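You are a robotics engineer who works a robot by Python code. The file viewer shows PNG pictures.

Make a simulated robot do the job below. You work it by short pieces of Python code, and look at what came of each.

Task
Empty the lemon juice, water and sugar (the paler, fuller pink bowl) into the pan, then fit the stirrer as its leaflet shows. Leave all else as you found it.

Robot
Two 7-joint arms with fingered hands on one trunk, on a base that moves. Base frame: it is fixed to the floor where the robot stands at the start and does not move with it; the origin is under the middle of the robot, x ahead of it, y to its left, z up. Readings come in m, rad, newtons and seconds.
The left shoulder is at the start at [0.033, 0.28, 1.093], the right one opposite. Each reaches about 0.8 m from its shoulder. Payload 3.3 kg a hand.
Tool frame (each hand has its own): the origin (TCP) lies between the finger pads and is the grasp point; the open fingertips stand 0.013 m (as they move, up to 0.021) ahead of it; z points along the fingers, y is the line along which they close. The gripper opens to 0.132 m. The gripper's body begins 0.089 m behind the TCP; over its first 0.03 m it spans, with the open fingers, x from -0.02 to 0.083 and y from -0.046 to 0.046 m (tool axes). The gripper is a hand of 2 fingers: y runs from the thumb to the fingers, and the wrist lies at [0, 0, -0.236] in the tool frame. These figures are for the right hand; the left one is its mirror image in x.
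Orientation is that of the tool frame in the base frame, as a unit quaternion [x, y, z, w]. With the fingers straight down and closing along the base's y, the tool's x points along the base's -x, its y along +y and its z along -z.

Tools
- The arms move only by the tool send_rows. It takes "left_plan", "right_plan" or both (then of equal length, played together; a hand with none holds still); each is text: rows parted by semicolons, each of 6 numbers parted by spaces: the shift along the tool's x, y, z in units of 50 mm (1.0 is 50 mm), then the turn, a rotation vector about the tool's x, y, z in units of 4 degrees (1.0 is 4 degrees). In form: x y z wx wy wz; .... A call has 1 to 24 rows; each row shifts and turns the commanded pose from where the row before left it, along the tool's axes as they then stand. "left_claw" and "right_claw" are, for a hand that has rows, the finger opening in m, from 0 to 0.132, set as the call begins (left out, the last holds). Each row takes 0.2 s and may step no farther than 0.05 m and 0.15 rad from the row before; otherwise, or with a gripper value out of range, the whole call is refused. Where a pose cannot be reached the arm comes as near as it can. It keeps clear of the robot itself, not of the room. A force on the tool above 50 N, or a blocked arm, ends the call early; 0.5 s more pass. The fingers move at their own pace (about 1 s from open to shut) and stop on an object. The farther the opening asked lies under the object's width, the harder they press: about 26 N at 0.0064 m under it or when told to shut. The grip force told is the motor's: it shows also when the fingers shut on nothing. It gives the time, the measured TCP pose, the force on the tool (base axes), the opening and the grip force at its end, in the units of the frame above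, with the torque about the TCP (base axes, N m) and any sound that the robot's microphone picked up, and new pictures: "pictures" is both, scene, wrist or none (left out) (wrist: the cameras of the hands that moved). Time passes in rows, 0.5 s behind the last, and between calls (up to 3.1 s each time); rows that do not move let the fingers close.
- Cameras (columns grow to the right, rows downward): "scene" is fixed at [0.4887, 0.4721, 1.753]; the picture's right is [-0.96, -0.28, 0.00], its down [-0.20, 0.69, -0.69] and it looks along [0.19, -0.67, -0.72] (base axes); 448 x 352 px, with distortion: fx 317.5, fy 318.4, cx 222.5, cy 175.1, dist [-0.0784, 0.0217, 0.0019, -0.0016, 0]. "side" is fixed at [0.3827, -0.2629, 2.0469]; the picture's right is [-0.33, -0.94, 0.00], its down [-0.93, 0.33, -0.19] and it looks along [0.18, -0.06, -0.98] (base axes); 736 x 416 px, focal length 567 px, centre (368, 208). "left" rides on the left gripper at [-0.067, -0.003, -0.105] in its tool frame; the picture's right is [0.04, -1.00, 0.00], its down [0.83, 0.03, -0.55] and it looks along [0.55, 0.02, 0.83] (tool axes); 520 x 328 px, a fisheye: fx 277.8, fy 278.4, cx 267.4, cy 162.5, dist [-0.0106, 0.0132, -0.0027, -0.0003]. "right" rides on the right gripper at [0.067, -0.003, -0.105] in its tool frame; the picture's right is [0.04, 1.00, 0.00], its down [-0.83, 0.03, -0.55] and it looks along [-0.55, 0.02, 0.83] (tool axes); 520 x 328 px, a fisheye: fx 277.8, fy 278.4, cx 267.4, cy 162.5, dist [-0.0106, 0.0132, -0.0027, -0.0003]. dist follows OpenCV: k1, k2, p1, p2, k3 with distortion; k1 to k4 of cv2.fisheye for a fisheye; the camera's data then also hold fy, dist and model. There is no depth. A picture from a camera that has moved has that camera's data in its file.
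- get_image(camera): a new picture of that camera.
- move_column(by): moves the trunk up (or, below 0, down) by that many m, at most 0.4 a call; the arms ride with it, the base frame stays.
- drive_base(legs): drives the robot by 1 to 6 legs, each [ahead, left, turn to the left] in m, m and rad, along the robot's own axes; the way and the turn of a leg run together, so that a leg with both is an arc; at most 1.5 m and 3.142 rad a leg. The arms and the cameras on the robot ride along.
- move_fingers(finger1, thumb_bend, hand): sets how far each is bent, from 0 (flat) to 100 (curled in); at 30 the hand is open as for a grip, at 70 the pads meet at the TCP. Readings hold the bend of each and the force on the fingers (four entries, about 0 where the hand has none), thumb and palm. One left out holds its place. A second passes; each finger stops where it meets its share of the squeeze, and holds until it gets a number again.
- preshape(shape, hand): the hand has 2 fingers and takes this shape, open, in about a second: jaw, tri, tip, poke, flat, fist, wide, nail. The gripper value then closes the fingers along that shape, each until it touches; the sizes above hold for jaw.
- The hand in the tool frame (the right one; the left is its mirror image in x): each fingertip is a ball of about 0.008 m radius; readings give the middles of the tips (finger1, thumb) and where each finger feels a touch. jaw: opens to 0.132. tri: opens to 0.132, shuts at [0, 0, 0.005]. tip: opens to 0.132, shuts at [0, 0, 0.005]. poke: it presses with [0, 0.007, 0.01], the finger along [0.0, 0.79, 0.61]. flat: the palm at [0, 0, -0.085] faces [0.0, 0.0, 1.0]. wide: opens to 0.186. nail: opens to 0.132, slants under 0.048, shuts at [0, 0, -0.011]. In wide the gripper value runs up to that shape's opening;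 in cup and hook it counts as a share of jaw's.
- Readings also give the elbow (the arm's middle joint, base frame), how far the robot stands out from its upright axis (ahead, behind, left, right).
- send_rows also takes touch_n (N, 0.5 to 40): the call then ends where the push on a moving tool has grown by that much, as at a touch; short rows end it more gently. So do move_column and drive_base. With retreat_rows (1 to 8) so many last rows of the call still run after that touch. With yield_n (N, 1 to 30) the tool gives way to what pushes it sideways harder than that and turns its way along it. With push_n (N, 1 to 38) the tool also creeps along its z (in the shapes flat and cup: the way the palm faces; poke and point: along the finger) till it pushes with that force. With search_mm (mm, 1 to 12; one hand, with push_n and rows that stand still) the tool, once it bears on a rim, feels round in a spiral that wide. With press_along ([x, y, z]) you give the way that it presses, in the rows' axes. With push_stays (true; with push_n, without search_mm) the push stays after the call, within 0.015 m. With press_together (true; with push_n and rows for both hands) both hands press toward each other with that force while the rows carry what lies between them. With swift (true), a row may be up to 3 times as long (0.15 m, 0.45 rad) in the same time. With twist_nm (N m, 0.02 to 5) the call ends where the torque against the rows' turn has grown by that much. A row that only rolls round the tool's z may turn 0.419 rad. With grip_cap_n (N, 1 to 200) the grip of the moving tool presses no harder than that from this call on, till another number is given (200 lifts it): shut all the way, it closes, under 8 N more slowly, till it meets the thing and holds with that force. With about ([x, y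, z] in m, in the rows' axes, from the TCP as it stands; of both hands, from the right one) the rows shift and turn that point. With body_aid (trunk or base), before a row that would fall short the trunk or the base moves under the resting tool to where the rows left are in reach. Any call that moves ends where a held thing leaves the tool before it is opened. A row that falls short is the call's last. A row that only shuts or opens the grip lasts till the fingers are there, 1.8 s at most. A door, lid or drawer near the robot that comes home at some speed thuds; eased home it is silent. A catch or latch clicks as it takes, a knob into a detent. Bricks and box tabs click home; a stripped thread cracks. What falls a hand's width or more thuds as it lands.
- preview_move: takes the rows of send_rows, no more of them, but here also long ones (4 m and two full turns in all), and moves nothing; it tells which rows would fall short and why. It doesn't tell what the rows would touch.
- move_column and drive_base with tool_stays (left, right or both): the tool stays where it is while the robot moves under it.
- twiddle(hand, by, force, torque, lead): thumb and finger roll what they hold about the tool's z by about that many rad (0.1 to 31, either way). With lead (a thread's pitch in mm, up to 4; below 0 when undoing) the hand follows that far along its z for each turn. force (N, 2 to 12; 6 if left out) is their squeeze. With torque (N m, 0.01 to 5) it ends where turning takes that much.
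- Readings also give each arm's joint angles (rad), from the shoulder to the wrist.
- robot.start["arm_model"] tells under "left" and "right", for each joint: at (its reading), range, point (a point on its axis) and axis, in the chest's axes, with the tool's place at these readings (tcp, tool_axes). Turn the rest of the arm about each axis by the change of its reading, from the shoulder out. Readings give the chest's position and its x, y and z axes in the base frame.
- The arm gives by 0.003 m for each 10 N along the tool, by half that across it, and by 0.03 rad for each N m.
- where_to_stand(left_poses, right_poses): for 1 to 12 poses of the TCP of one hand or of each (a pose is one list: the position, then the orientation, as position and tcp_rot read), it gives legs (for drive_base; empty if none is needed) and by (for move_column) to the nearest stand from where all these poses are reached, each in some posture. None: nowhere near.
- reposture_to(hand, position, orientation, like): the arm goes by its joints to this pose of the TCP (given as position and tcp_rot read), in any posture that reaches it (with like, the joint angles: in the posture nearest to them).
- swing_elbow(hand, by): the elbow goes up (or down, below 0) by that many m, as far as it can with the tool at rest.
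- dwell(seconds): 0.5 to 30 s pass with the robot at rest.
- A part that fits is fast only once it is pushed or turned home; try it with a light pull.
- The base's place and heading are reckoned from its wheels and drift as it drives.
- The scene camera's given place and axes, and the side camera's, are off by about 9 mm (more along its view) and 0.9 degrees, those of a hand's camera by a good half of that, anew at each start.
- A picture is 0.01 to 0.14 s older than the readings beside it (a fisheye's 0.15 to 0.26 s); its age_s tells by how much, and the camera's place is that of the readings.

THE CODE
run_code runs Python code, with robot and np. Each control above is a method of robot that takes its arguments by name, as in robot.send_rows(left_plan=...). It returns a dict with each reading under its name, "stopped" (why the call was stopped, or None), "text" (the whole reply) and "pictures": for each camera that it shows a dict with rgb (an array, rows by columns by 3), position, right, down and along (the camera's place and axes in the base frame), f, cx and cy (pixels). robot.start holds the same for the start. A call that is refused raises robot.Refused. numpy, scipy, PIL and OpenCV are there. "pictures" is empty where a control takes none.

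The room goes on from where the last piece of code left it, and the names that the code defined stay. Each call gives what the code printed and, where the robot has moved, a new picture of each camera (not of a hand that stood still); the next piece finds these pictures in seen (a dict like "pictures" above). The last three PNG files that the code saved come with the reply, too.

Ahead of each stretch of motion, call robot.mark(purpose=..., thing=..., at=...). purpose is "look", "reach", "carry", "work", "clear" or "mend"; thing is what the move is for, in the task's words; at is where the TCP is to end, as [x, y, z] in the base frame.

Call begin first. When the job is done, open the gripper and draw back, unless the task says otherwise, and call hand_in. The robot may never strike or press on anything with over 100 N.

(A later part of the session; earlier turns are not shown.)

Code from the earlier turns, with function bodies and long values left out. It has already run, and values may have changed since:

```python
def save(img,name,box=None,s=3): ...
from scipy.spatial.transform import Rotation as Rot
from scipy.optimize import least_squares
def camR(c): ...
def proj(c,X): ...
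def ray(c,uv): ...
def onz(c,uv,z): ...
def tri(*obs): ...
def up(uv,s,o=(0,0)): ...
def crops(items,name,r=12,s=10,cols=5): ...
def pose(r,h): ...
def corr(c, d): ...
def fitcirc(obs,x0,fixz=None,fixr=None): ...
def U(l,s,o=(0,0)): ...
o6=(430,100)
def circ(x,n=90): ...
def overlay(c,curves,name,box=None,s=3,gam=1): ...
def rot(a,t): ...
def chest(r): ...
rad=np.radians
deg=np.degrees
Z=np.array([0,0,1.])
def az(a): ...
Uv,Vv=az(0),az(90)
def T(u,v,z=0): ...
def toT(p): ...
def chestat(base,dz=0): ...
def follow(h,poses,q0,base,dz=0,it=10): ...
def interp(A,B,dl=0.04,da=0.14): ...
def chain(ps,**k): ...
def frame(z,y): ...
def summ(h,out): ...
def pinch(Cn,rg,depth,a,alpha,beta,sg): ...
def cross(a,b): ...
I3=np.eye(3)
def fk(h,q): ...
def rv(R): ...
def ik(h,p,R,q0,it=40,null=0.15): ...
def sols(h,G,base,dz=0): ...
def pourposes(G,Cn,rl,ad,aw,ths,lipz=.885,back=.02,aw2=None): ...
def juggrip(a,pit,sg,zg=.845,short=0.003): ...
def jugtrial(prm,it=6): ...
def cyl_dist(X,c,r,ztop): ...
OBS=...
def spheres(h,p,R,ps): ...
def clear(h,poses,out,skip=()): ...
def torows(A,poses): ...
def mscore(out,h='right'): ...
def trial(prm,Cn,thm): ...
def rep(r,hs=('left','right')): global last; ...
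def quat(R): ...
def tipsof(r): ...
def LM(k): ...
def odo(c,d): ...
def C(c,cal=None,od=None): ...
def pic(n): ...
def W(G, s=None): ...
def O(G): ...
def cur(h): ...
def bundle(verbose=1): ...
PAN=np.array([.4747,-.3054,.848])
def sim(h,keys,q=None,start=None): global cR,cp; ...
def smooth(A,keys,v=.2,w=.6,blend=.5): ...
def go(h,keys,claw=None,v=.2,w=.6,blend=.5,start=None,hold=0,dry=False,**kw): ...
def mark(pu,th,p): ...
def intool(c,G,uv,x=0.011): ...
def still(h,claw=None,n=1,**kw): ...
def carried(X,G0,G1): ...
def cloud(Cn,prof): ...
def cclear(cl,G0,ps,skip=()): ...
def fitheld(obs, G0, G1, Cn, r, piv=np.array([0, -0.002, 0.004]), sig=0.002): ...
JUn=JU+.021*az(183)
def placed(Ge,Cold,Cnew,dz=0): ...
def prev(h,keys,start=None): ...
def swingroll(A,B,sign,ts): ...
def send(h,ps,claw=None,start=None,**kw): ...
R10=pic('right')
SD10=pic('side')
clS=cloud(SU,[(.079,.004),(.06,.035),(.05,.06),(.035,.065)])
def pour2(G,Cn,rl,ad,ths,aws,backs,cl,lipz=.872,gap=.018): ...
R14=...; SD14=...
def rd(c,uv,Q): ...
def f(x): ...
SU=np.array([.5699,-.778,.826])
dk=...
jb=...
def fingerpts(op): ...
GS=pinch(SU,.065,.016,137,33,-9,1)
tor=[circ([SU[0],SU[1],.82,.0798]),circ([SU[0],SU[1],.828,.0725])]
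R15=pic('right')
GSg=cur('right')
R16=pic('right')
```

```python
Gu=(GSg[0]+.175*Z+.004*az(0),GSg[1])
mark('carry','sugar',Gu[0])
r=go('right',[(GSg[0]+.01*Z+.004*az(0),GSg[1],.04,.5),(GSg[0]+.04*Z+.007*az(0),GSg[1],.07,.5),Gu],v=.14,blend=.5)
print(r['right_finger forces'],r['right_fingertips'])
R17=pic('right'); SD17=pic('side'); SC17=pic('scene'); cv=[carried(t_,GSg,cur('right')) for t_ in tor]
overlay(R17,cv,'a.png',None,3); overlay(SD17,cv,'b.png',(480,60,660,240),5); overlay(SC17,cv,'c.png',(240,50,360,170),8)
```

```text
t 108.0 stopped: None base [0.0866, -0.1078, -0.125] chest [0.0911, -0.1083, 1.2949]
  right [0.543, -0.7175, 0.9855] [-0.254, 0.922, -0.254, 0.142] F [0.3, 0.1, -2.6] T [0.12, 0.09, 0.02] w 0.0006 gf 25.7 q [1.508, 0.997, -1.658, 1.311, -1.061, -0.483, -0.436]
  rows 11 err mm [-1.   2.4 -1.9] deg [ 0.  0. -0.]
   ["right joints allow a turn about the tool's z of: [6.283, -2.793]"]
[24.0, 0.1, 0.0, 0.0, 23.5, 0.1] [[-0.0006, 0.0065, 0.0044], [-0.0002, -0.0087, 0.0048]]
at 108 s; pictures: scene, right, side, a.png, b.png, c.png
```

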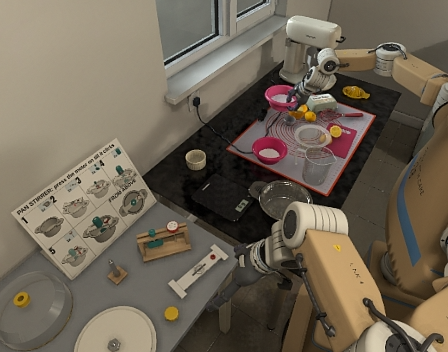

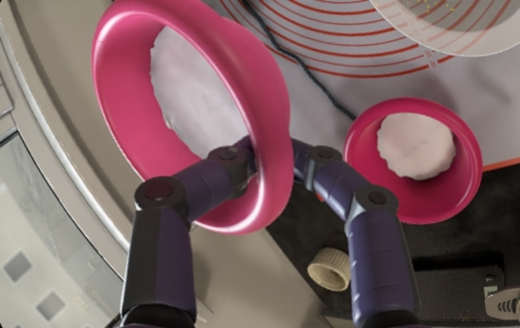

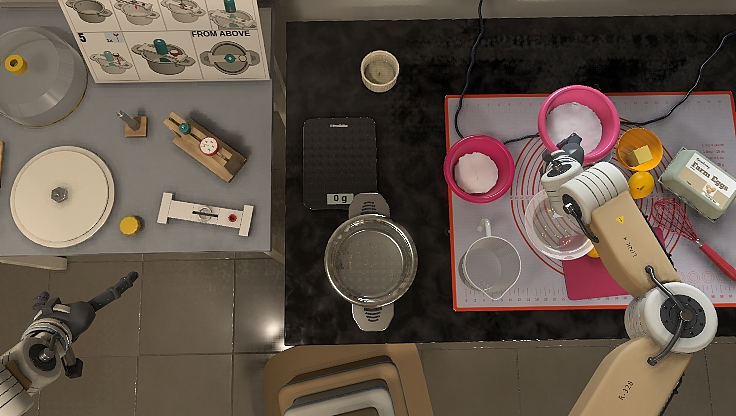

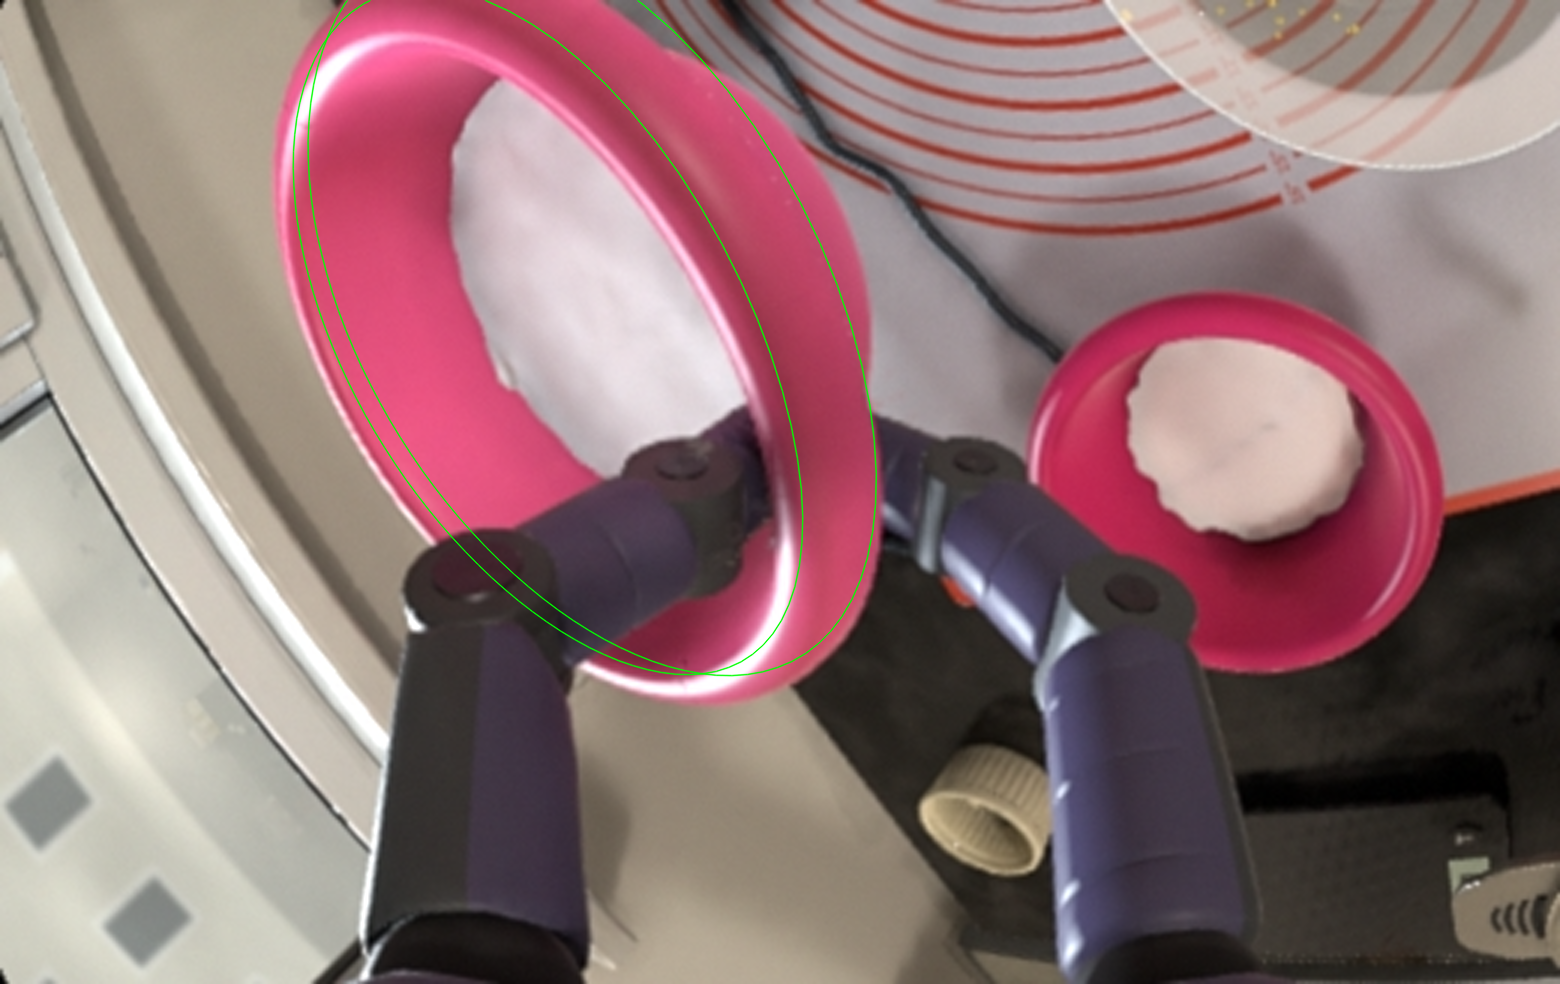

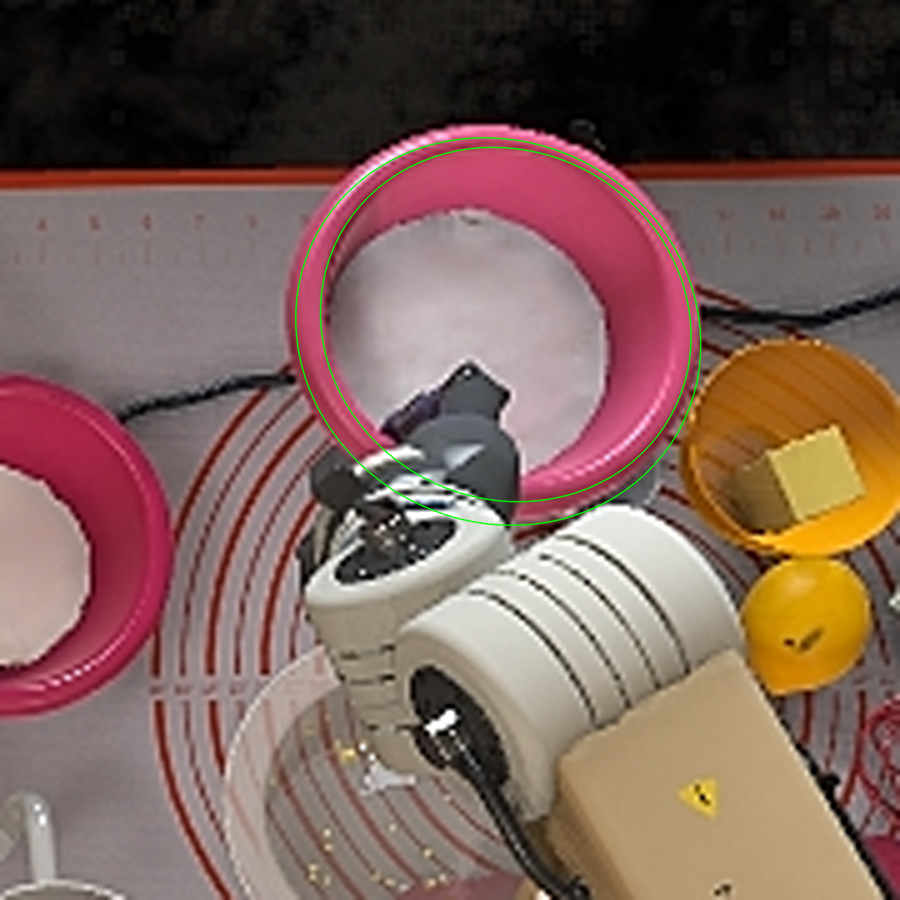

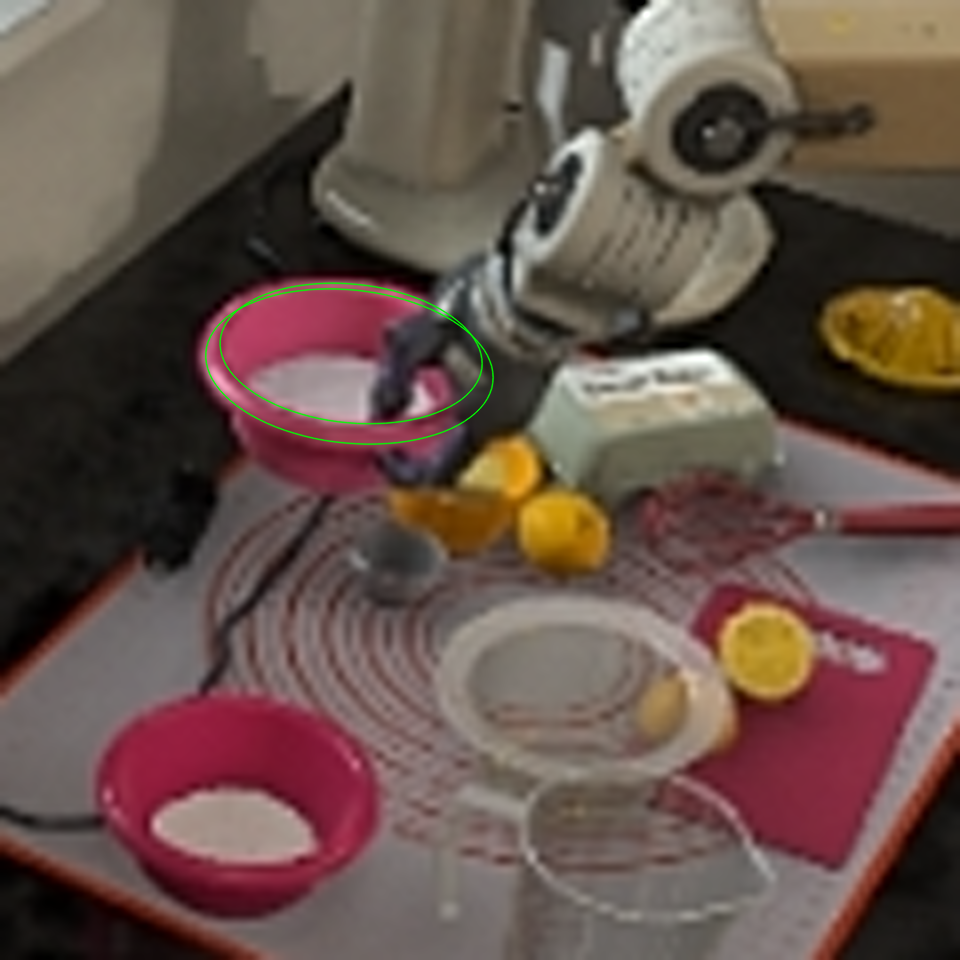

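```python
def fitheldT(obs,G0,G1,piv=np.array([0,-.001,.004]),sig=.002):
    ring=circ([SU[0],SU[1],.820,.0725],1441)
    def geq(x):
        M=Rot.from_rotvec(x[:3]).as_matrix(); t=piv-M@piv+x[3:]; R0=G0[1]@M.T; return (G0[0]-R0@t,R0)
    def f(x):
        Q=carried(ring,geq(x),G1); res=[(rd(c,uv,Q)-.0078)*1000 for c,uvs in obs for uv in uvs]
        return np.concatenate([res,x[3:]/sig,x[:3]/.3])
    s=least_squares(f,np.zeros(6)+1e-4,x_scale=.01,diff_step=1e-2); Ge=geq(s.x)
    print('turn in hand deg',deg(s.x[:3]),'shift',s.x[3:],'rms',np.sqrt(np.mean(s.fun**2)),'tilt',deg(np.arccos((G1[1]@Ge[1].T)[2,2])))
    return Ge
Ge=fitheldT([(R17,U([(275,190),(290,55),(310,350),(390,490),(700,704),(820,655),(881,500),(510,78),(640,210),(730,360)],3)),(SD17,U([(285,315),(485,125),(702,320),(620,495),(350,180),(640,185)],5,(480,60)))],GSg,cur('right'))
up_=Ge[1]@GSg[1].T
# lip straight across from the pinch, in the bowl's frame
v=SU-Ge[0]; AD=deg(np.arctan2(v@Vv,v@Uv)); print(AD)
ths=[33,50,65,80,95,110,125,140]; aws=[-72,-80,-87,-94,-101,-108,-115,-122]
PS=pour2(Ge,SU,.075,AD,ths,aws,.032,clS,lipz=[.872]*5+[.878,.895,.915])
A=cur('right'); w=rv(PS[0][1]@A[1].T); mid=(A[0]+(PS[0][0]-A[0])*.65,Rot.from_rotvec(w*.6).as_matrix()@A[1]); mid[0][2]=1.0
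k8=[mid,PS[0]]
ps=go('right',k8,v=.16,w=.4,blend=.8,dry=True)
print(cclear(clS,Ge,ps,['su']),cclear(clS,Ge,PS,['su'])); prev('right',k8+PS[1:])
ps2,out=sim('right',k8+PS[1:]); print(summ('right',out),clear('right',ps2,out,['su']))
```

```text
turn in hand deg [ 0.9453 -0.4606 -2.5133] shift [-0.0004 -0.0011 -0.0026] rms 0.8054333332688 tilt 1.5919516853511089
-43.89067227170124
rows 23
{'jugh': (0.054, 9), 'pan': (0.018, 21), 'panh1': (0.051, 17), 'panh2': (0.053, 19)} {'pan': (0.018, 0), 'panh1': (0.04, 4), 'panh2': (0.046, 2)}
every row is in reach
{'err': np.float64(0.0), 'marg': array([1.11, 0.18, 0.56, 0.44, 0.06, 1.47, 1.45]), 'minz': array([1.08, 0.95, 0.94])} {'jug': (0.054, 3), 'spout': (0.043, 3)}
at 112 s; pictures: scene, side
```

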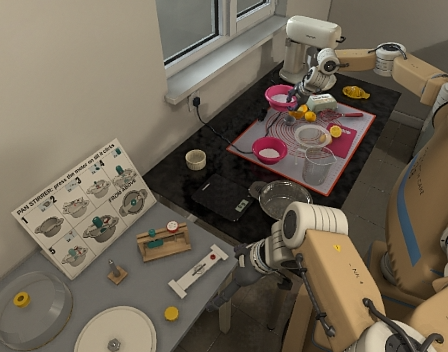

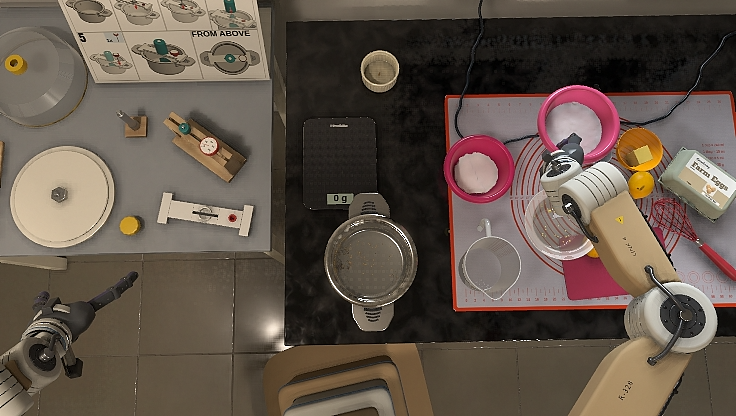

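```python
mark('carry','sugar',PS[0][0])
r=go('right',k8,v=.16,w=.4,blend=.8)
R18=pic('right'); SD18=pic('side'); cv=[carried(t_,Ge,cur('right')) for t_ in tor]+[circ([*PAN,.1])]
overlay(R18,cv,'a.png',None,3); overlay(SD18,cv,'b.png',(250,150,500,380),4)
```

```text
t 117.6 stopped: None base [0.0866, -0.1078, -0.125] chest [0.0917, -0.1041, 1.2918]
  right [0.4775, -0.1461, 0.9645] [0.023, 0.996, 0.01, 0.084] F [0.5, -0.8, -2.3] T [0.12, 0.02, -0.03] w 0.0006 gf 25.4 q [1.735, -0.215, -1.911, 1.374, -1.197, 0.052, 1.527]
  rows 23 err mm [ 0.3 -0.2 -2. ] deg [-0.25 -0.46 -0.08]
   ["right joints allow a turn about the tool's z of: [1.571, -1.222]"]
at 118 s; pictures: scene, right, side, a.png, b.png
```

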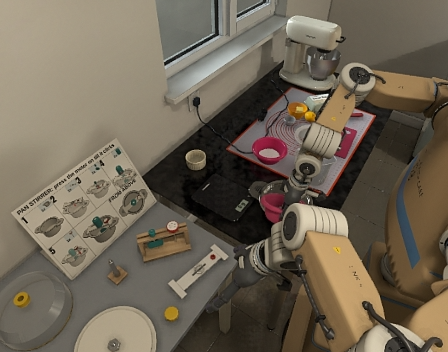

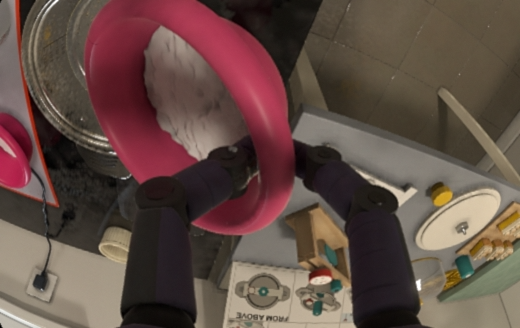

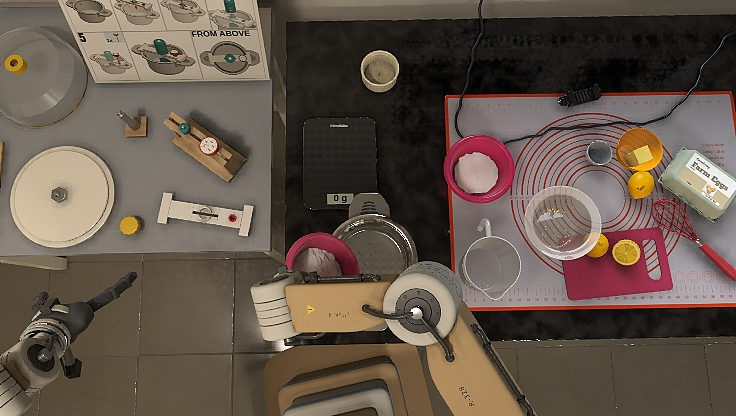

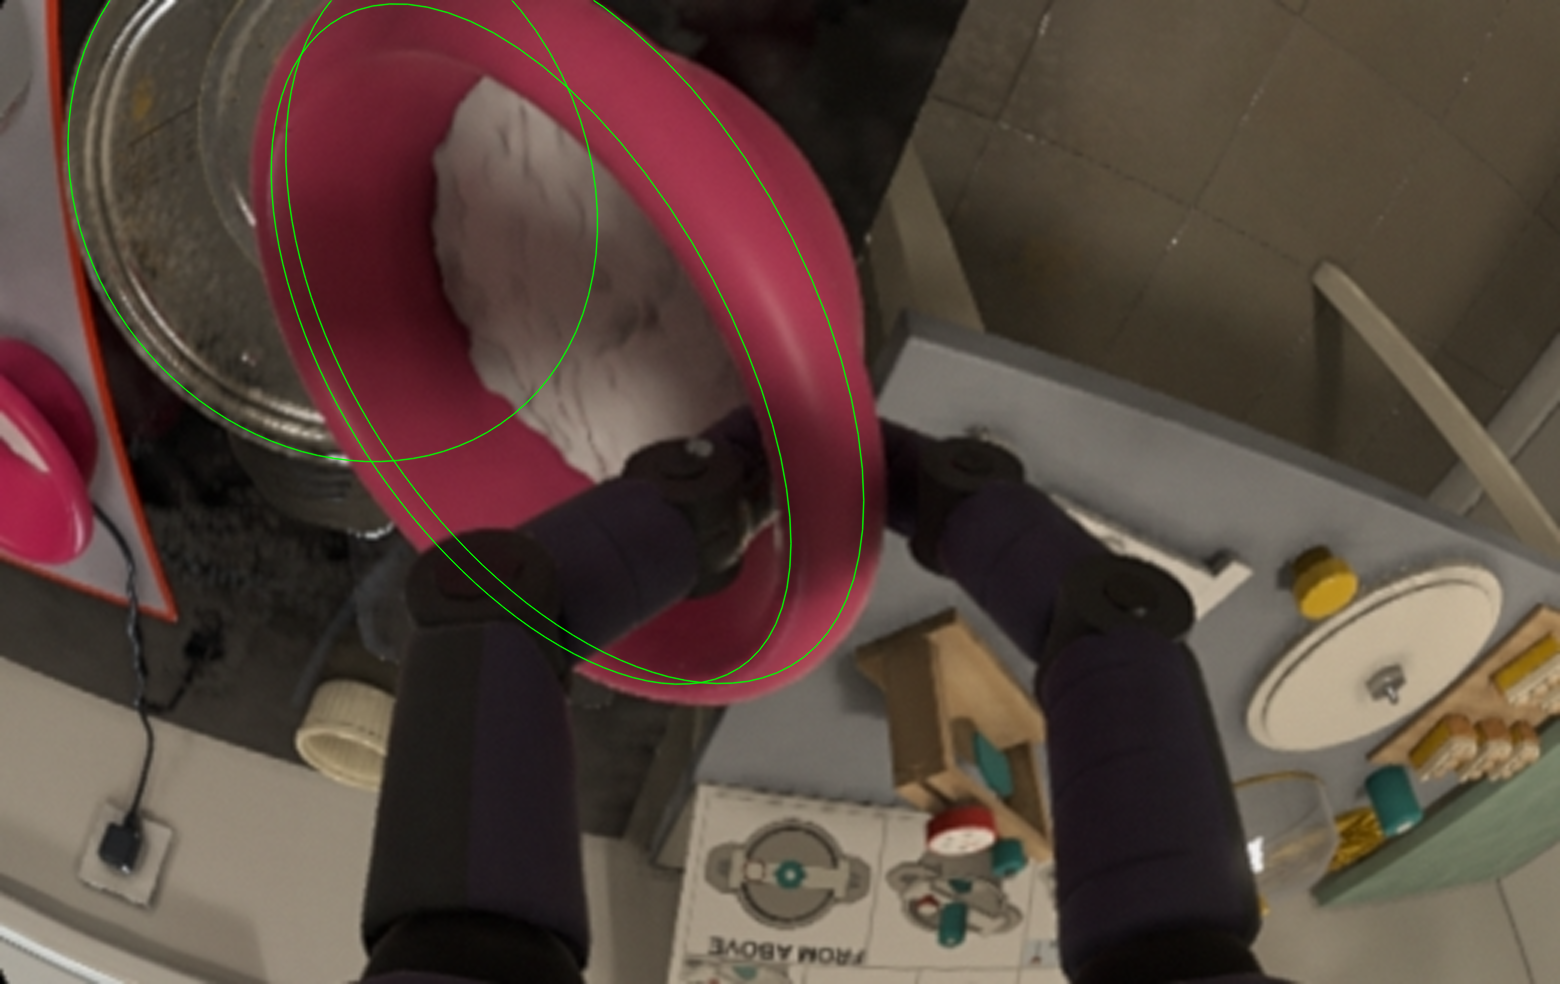

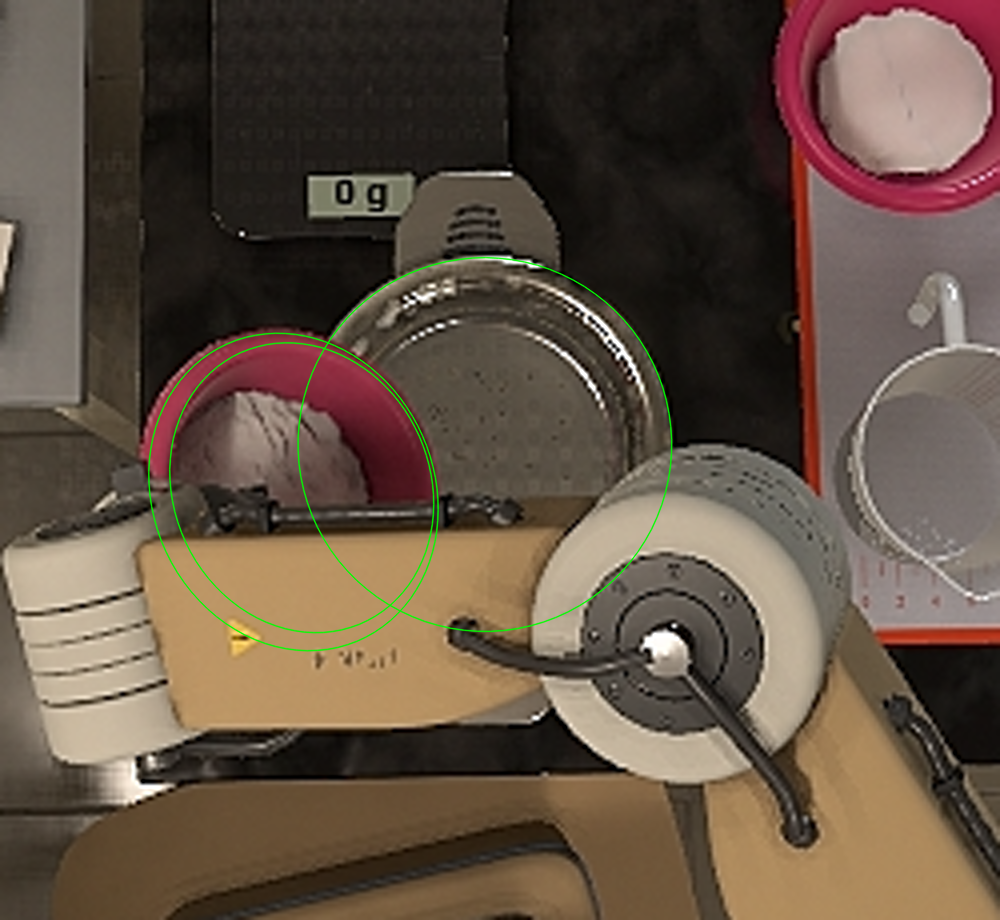

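```python
mark('work','pour the sugar into the pan',PS[3][0])
r=go('right',[PS[1],PS[2],(PS[3][0],PS[3][1],.1,.25)],v=.1,w=.36,blend=.4)
R19=pic('right'); SD19=pic('side'); cv=[carried(t_,Ge,cur('right')) for t_ in tor]+[circ([*PAN,.1])]
overlay(R19,cv,'a.png',None,3); overlay(SD19,cv,'b.png',(250,150,500,380),4)
```

```text
t 122.3 stopped: None base [0.0866, -0.1078, -0.125] chest [0.0915, -0.1058, 1.2966]
  right [0.5035, -0.238, 1.0055] [0.227, 0.883, 0.385, 0.144] F [-1.2, -0.3, -2.6] T [0.0, 0.03, 0.0] w 0.0007 gf 26.1 q [1.412, 0.773, -1.738, 1.981, -0.48, -0.23, 1.363]
  rows 17 err mm [ 0.8 -1.1 -0.8] deg [-0.17  0.57 -0.06]
   ["right joints allow a turn about the tool's z of: [1.745, -4.538]"]
at 123 s; pictures: scene, right, side, a.png, b.png
```

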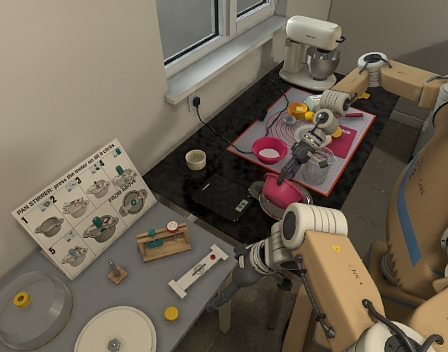

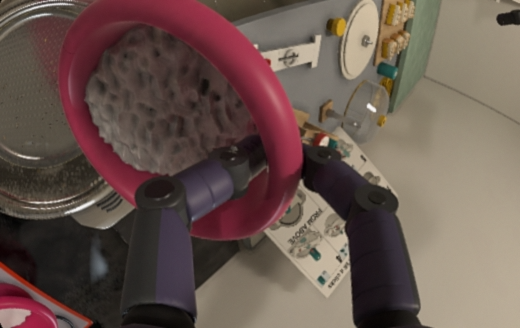

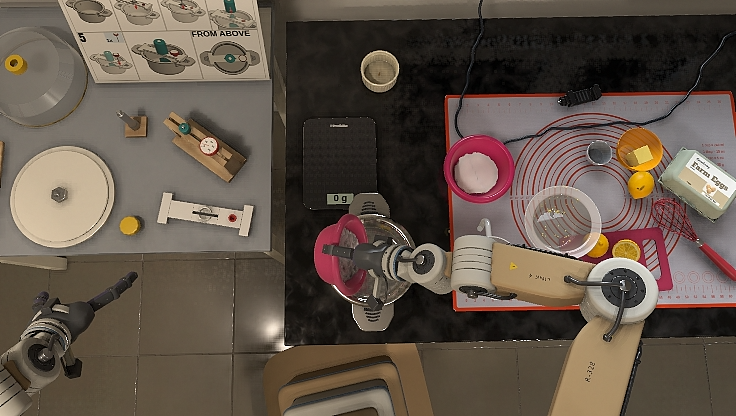

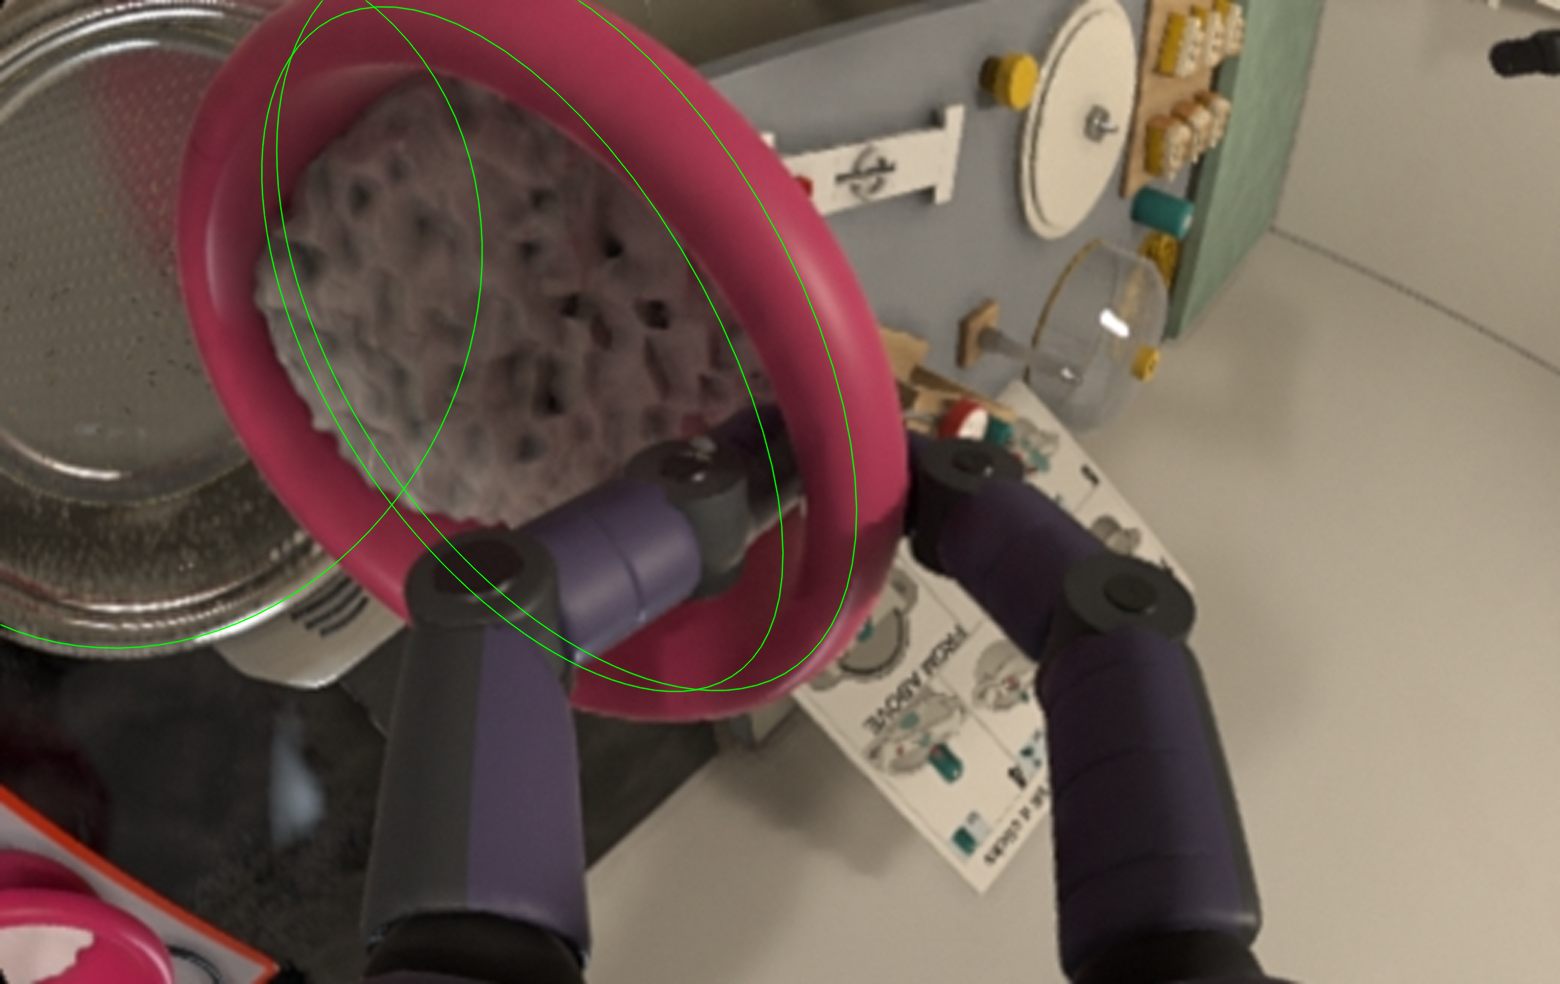

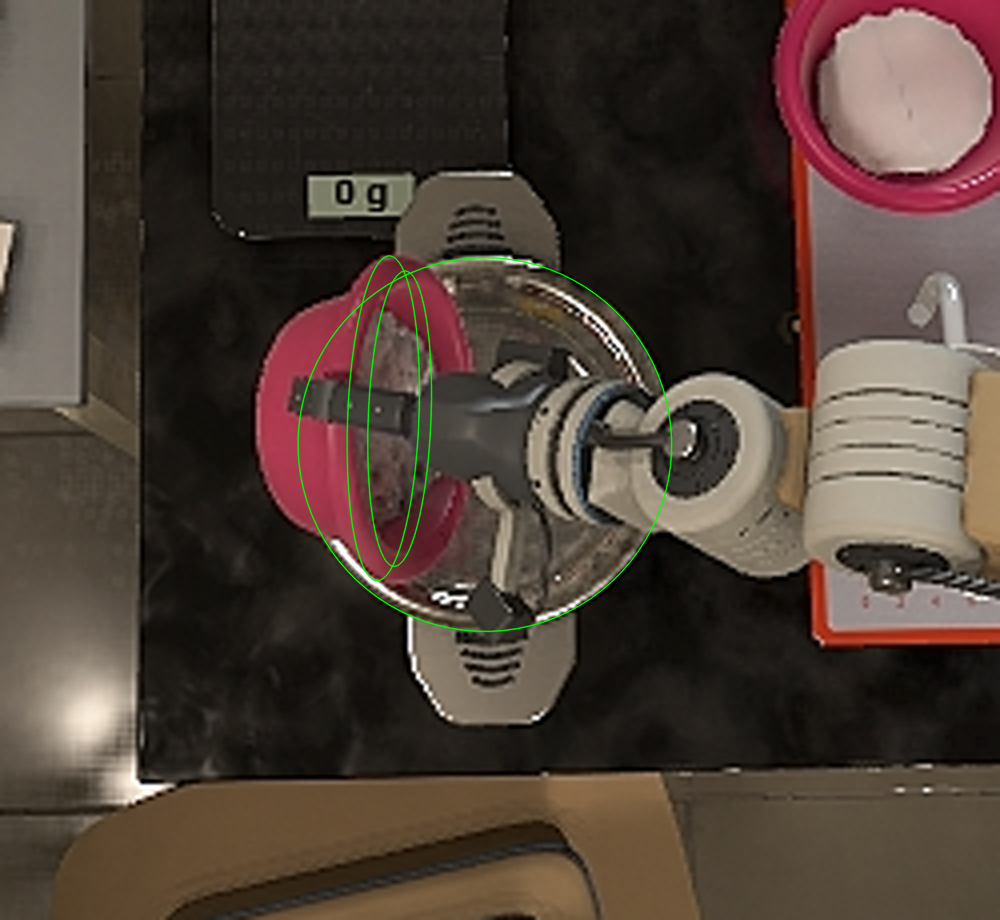

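```python
Ge2=fitheldT([(R19,U([(178,240),(205,95),(275,12),(215,390),(300,520),(400,615),(670,722),(800,685),(907,480),(880,335),(800,185),(700,70),(560,130),(680,240),(760,370)],3)),(SD19,U([(400,256),(472,360),(395,584),(455,530)],4,(250,150)))],GSg,cur('right'),sig=.003)
lip=carried(SU+.075*az(AD),Ge2,cur('right'))[0]; print(toT(lip)-toT(PAN))
v=SU-Ge2[0]; AD2=deg(np.arctan2(v@Vv,v@Uv)); print(AD2)
overlay(R19,[carried(t_,Ge2,cur('right')) for t_ in tor],'a.png',None,2)
for aws in [[-97,-102,-108,-114,-120,-126]]:
    PS2=pour2(Ge2,SU,.075,AD2,[75,85,95,105,115,125],aws,[.02,.022,.022,.02,.018,.015],clS,lipz=[.875,.872,.872,.878,.893,.912])
    prev('right',PS2); ps2,out=sim('right',PS2); print(summ('right',out),clear('right',ps2,out,['su']),cclear(clS,Ge2,PS2,['su']))
    print([round(deg(np.arcsin(g[1][2,2]))) for g in PS2])
```

```text
turn in hand deg [ 7.9477 -1.5409 -2.7319] shift [-0.0028  0.0055 -0.0187] rms 2.068360927673842 tilt 72.65933337000715
[-0.0004  0.0072  0.0453]
-43.63276243919154
every row is in reach
{'err': np.float64(0.0), 'marg': array([1.37, 1.17, 0.86, 0.48, 0.56, 1.75, 1.71]), 'minz': array([1.1 , 0.99, 0.99])} {} {'pan': (0.018, 1), 'panh1': (0.038, 2), 'panh2': (0.051, 0)}
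[-39, -29, -19, -10, 0, 10]
at 126 s; pictures: scene, side, a.png
```

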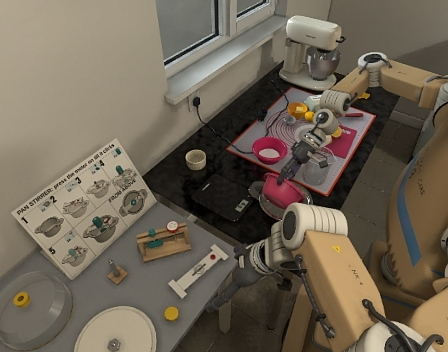

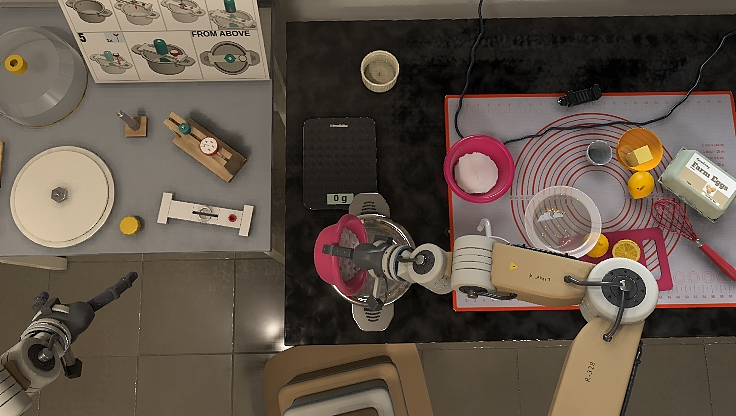

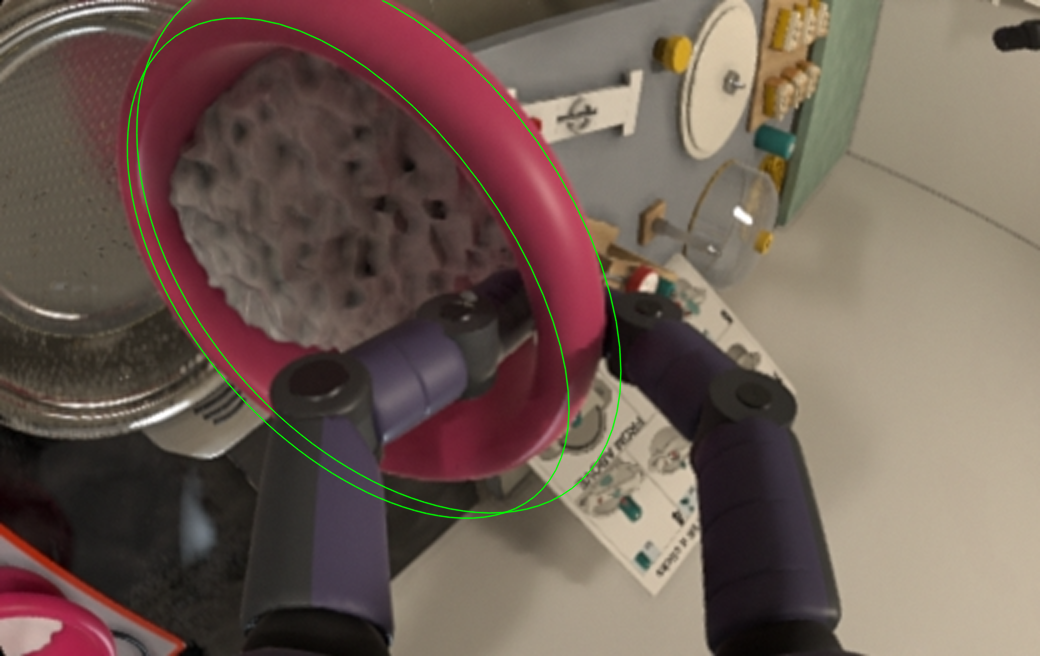

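```python
def fitheldT(obs,G0,G1,piv=np.array([0,-.001,.004]),sig=.002,a0=0):
    ring=circ([SU[0],SU[1],.820,.0725],1441)
    def geq(x):
        M=Rot.from_rotvec(x[:3]).as_matrix(); t=piv-M@piv+x[3:]; R0=G0[1]@M.T; return (G0[0]-R0@t,R0)
    def f(x):
        Q=carried(ring,geq(x),G1); res=[(rd(c,uv,Q)-.0078)*1000 for c,uvs in obs for uv in uvs]
        return np.concatenate([res,(x[3:]-[0,-.001,-.0025])/sig,x[:3]/.5])
    s=least_squares(f,np.array([rad(a0),-.01,-.04,1e-4,-.001,-.002]),x_scale=.01,diff_step=1e-2); Ge=geq(s.x)
    print('turn in hand deg',deg(s.x[:3]),'shift',s.x[3:],'rms',np.sqrt(np.mean(s.fun**2)),'tilt',deg(np.arccos((G1[1]@Ge[1].T)[2,2])))
    return Ge
ob19=[(R19,U([(178,240),(205,95),(275,12),(215,390),(300,520),(400,615),(670,722),(800,685),(907,480),(880,335),(800,185),(700,70),(560,130),(680,240),(760,370)],3)),(SD19,U([(400,256),(472,360),(395,584),(455,530)],4,(250,150)))]
Ge2=fitheldT(ob19,GSg,cur('right'),sig=.001,a0=17)
lip=carried(SU+.075*az(AD),Ge2,cur('right'))[0]; print(toT(lip)-toT(PAN))
v=SU-Ge2[0]; AD2=deg(np.arctan2(v@Vv,v@Uv)); print(AD2)
overlay(R19,[carried(t_,Ge2,cur('right')) for t_ in tor],'a.png',None,2)
for aws in [[-97,-102,-108,-114,-120,-126]]:
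    PS2=pour2(Ge2,SU,.075,AD2,[75,85,95,105,115,125],aws,[.02,.022,.022,.02,.018,.015],clS,lipz=[.875,.872,.872,.878,.893,.912])
    prev('right',PS2); ps2,out=sim('right',PS2); print(summ('right',out),clear('right',ps2,out,['su']),cclear(clS,Ge2,PS2,['su']))
    print([round(deg(np.arcsin(g[1][2,2]))) for g in PS2])
```

```text
turn in hand deg [21.3079  0.1719 -4.8042] shift [ 0.0001 -0.0006 -0.0025] rms 1.8016687704706489 tilt 59.16603417148357
[-0.0039 -0.0122  0.0465]
-44.24654109213806
every row is in reach
{'err': np.float64(0.0), 'marg': array([1.22, 1.13, 0.87, 0.53, 0.45, 1.45, 1.75]), 'minz': array([1.06, 0.94, 0.94])} {'jug': (0.053, 3), 'spout': (0.047, 3)} {'pan': (0.018, 1), 'panh1': (0.038, 2), 'panh2': (0.05, 0)}
[-26, -16, -6, 4, 14, 24]
at 129 s; pictures: scene, side, a.png
```

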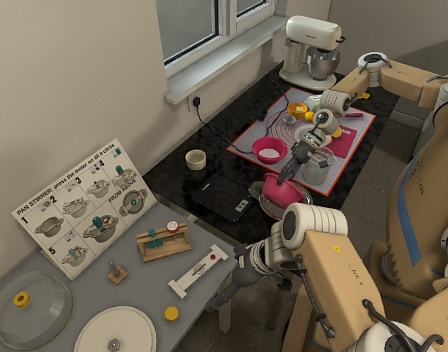

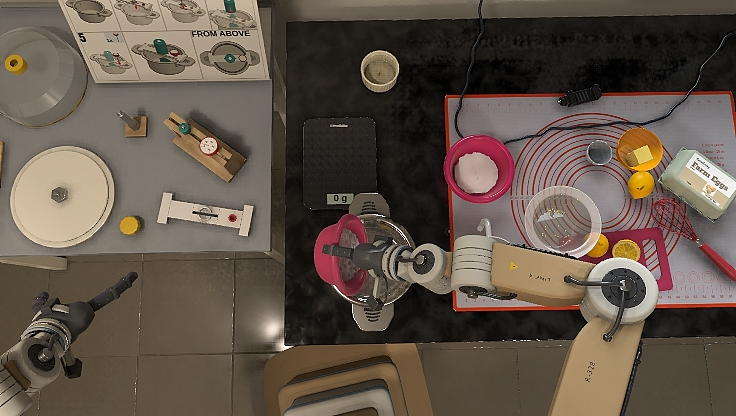

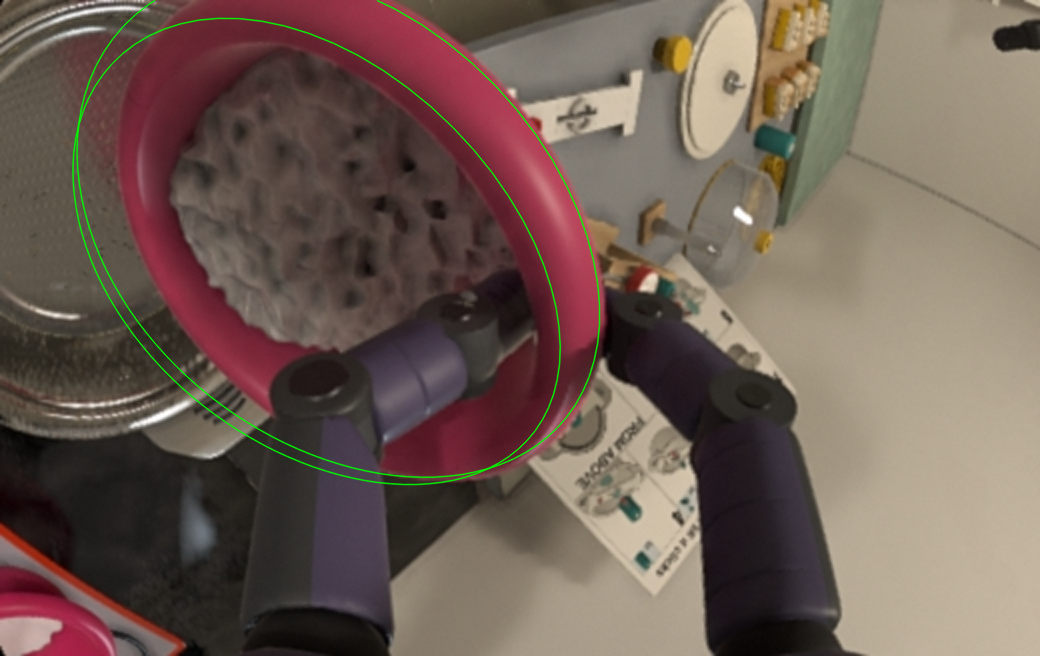

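```python
def fitheldT(outer,inner,G0,G1,piv=np.array([0,-.001,.004]),sig=.002):
    ring=circ([SU[0],SU[1],.820,.0725],1441); c0=np.array([SU[0],SU[1],.820])
    def geq(x):
        M=Rot.from_rotvec(x[:3]).as_matrix(); t=piv-M@piv+x[3:]; R0=G0[1]@M.T; return (G0[0]-R0@t,R0)
    rays=[(C(c)['position'],ray(C(c),uv),s) for ob,s in [(outer,1),(inner,-1)] for c,uvs in ob for uv in uvs]
    def f(x):
        g=geq(x); Q=carried(ring,g,G1); cc=carried(c0,g,G1)[0]; n=G1[1]@g[1].T@Z; res=[]
        for o,d,s in rays:
            v=Q-o; dist=np.linalg.norm(v-np.outer(v@d,d),axis=1).min(); X=o+d*((cc-o)@n)/(d@n)
            res.append((dist*np.sign(np.linalg.norm(X-cc)-.0725)-s*.0078)*1000)
        return np.concatenate([res,(x[3:]-[0,-.001,-.0025])/sig,x[:3]/.5])
    s=least_squares(f,np.array([.15,-.01,-.04,1e-4,-.001,-.002]),x_scale=.01,diff_step=1e-2); Ge=geq(s.x)
    print('turn in hand deg',deg(s.x[:3]),'shift',s.x[3:],'rms',np.sqrt(np.mean(s.fun**2)),'tilt',deg(np.arccos((G1[1]@Ge[1].T)[2,2])))
    return Ge
Ge2=fitheldT([(R19,U([(178,240),(205,95),(275,12),(215,390),(300,520),(400,615),(670,722),(800,685),(907,480),(880,335),(800,185),(700,70)],3)),(SD19,U([(400,256),(472,360),(395,584),(455,530)],4,(250,150)))],[(R19,U([(560,130),(680,240),(760,370)],3))],GSg,cur('right'),sig=.001)
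lip=carried(SU+.075*az(AD),Ge2,cur('right'))[0]; print(toT(lip)-toT(PAN))
v=SU-Ge2[0]; AD2=deg(np.arctan2(v@Vv,v@Uv)); print(AD2)
overlay(R19,[carried(t_,Ge2,cur('right')) for t_ in tor],'a.png',None,2)
PS2=pour2(Ge2,SU,.075,AD2,[77,87,97,107,117,127],[-97,-102,-108,-114,-120,-126],[.022,.024,.024,.022,.018,.015],clS,lipz=[.875,.872,.872,.876,.889,.908])
prev('right',PS2); ps2,out=sim('right',PS2); print(summ('right',out),clear('right',ps2,out,['su']),cclear(clS,Ge2,PS2,['su']))
print([round(deg(np.arcsin(g[1][2,2]))) for g in PS2])
```

```text
turn in hand deg [12.4283 -1.5811 -4.325 ] shift [ 0.0001  0.0007 -0.0024] rms 0.7523254068497198 tilt 67.98780855539009
[0.0009 0.0062 0.0358]
-44.25506665370634
every row is in reach
{'err': np.float64(0.0), 'marg': array([1.27, 1.23, 0.87, 0.5 , 0.48, 1.58, 1.73]), 'minz': array([1.09, 0.96, 0.96])} {'spout': (0.057, 3)} {'pan': (0.018, 1), 'panh1': (0.038, 2), 'panh2': (0.051, 0)}
[-33, -23, -13, -3, 7, 17]
at 133 s; pictures: scene, side, a.png
```

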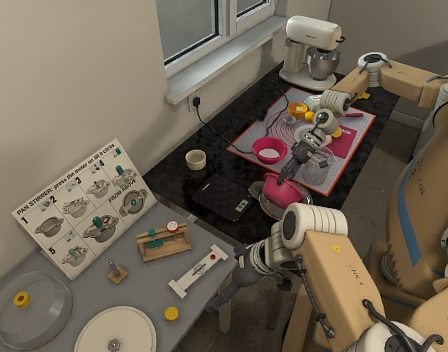

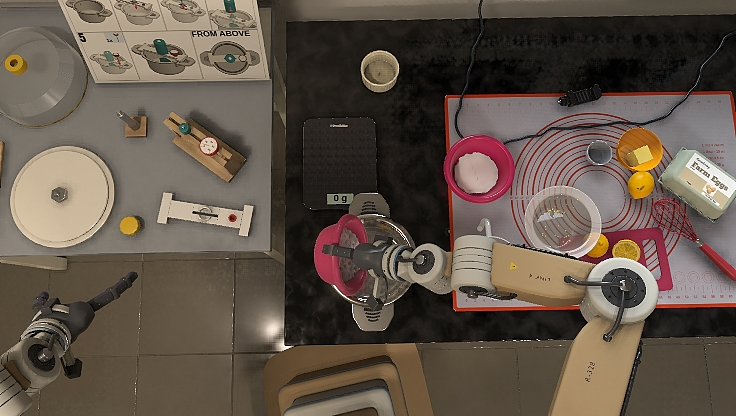

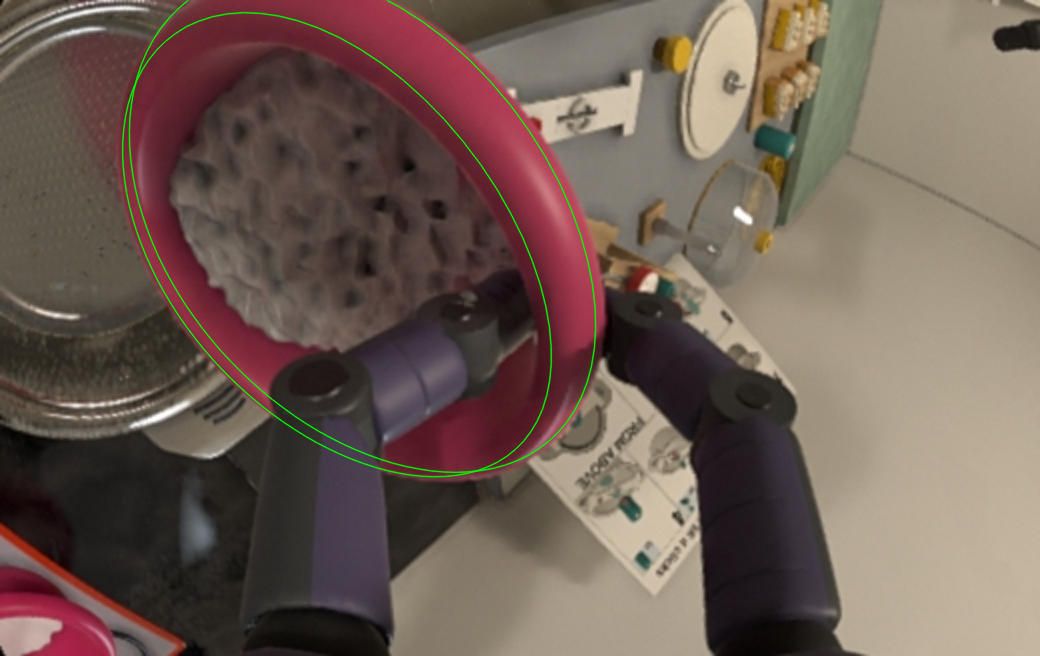

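```python
PS2=pour2(Ge2,SU,.075,AD2,[77,87,97,107,117,127],[-97,-102,-108,-114,-120,-126],[.022,.028,.03,.028,.024,.02],clS,lipz=[.875,.872,.872,.876,.889,.908])
mark('work','pour the sugar into the pan',PS2[4][0])
r=go('right',PS2[:5],v=.08,w=.23,blend=.35)
R20=pic('right'); SD20=pic('side'); cv=[carried(t_,Ge2,cur('right')) for t_ in tor]+[circ([*PAN,.1])]
overlay(R20,cv,'a.png',None,3,.8); overlay(SD20,[],'b.png',(250,150,500,380),4,.8)
```

```text
t 137.5 stopped: None base [0.0866, -0.1078, -0.125] chest [0.0898, -0.1053, 1.292]
  right [0.4557, -0.3191, 1.0168] [0.326, 0.576, 0.665, 0.345] F [0.3, 0.0, 0.1] T [-0.03, 0.02, 0.04] w 0.0011 gf 25.9 q [0.522, 0.942, -1.726, 1.906, 0.963, 0.192, 0.784]
  rows 23 err mm [ 0.1  0.7 -1.4] deg [-0.03 -0.17  0.35]
   ["right joints allow a turn about the tool's z of: [2.269, -3.84]"]
at 138 s; pictures: scene, right, side, a.png, b.png
```

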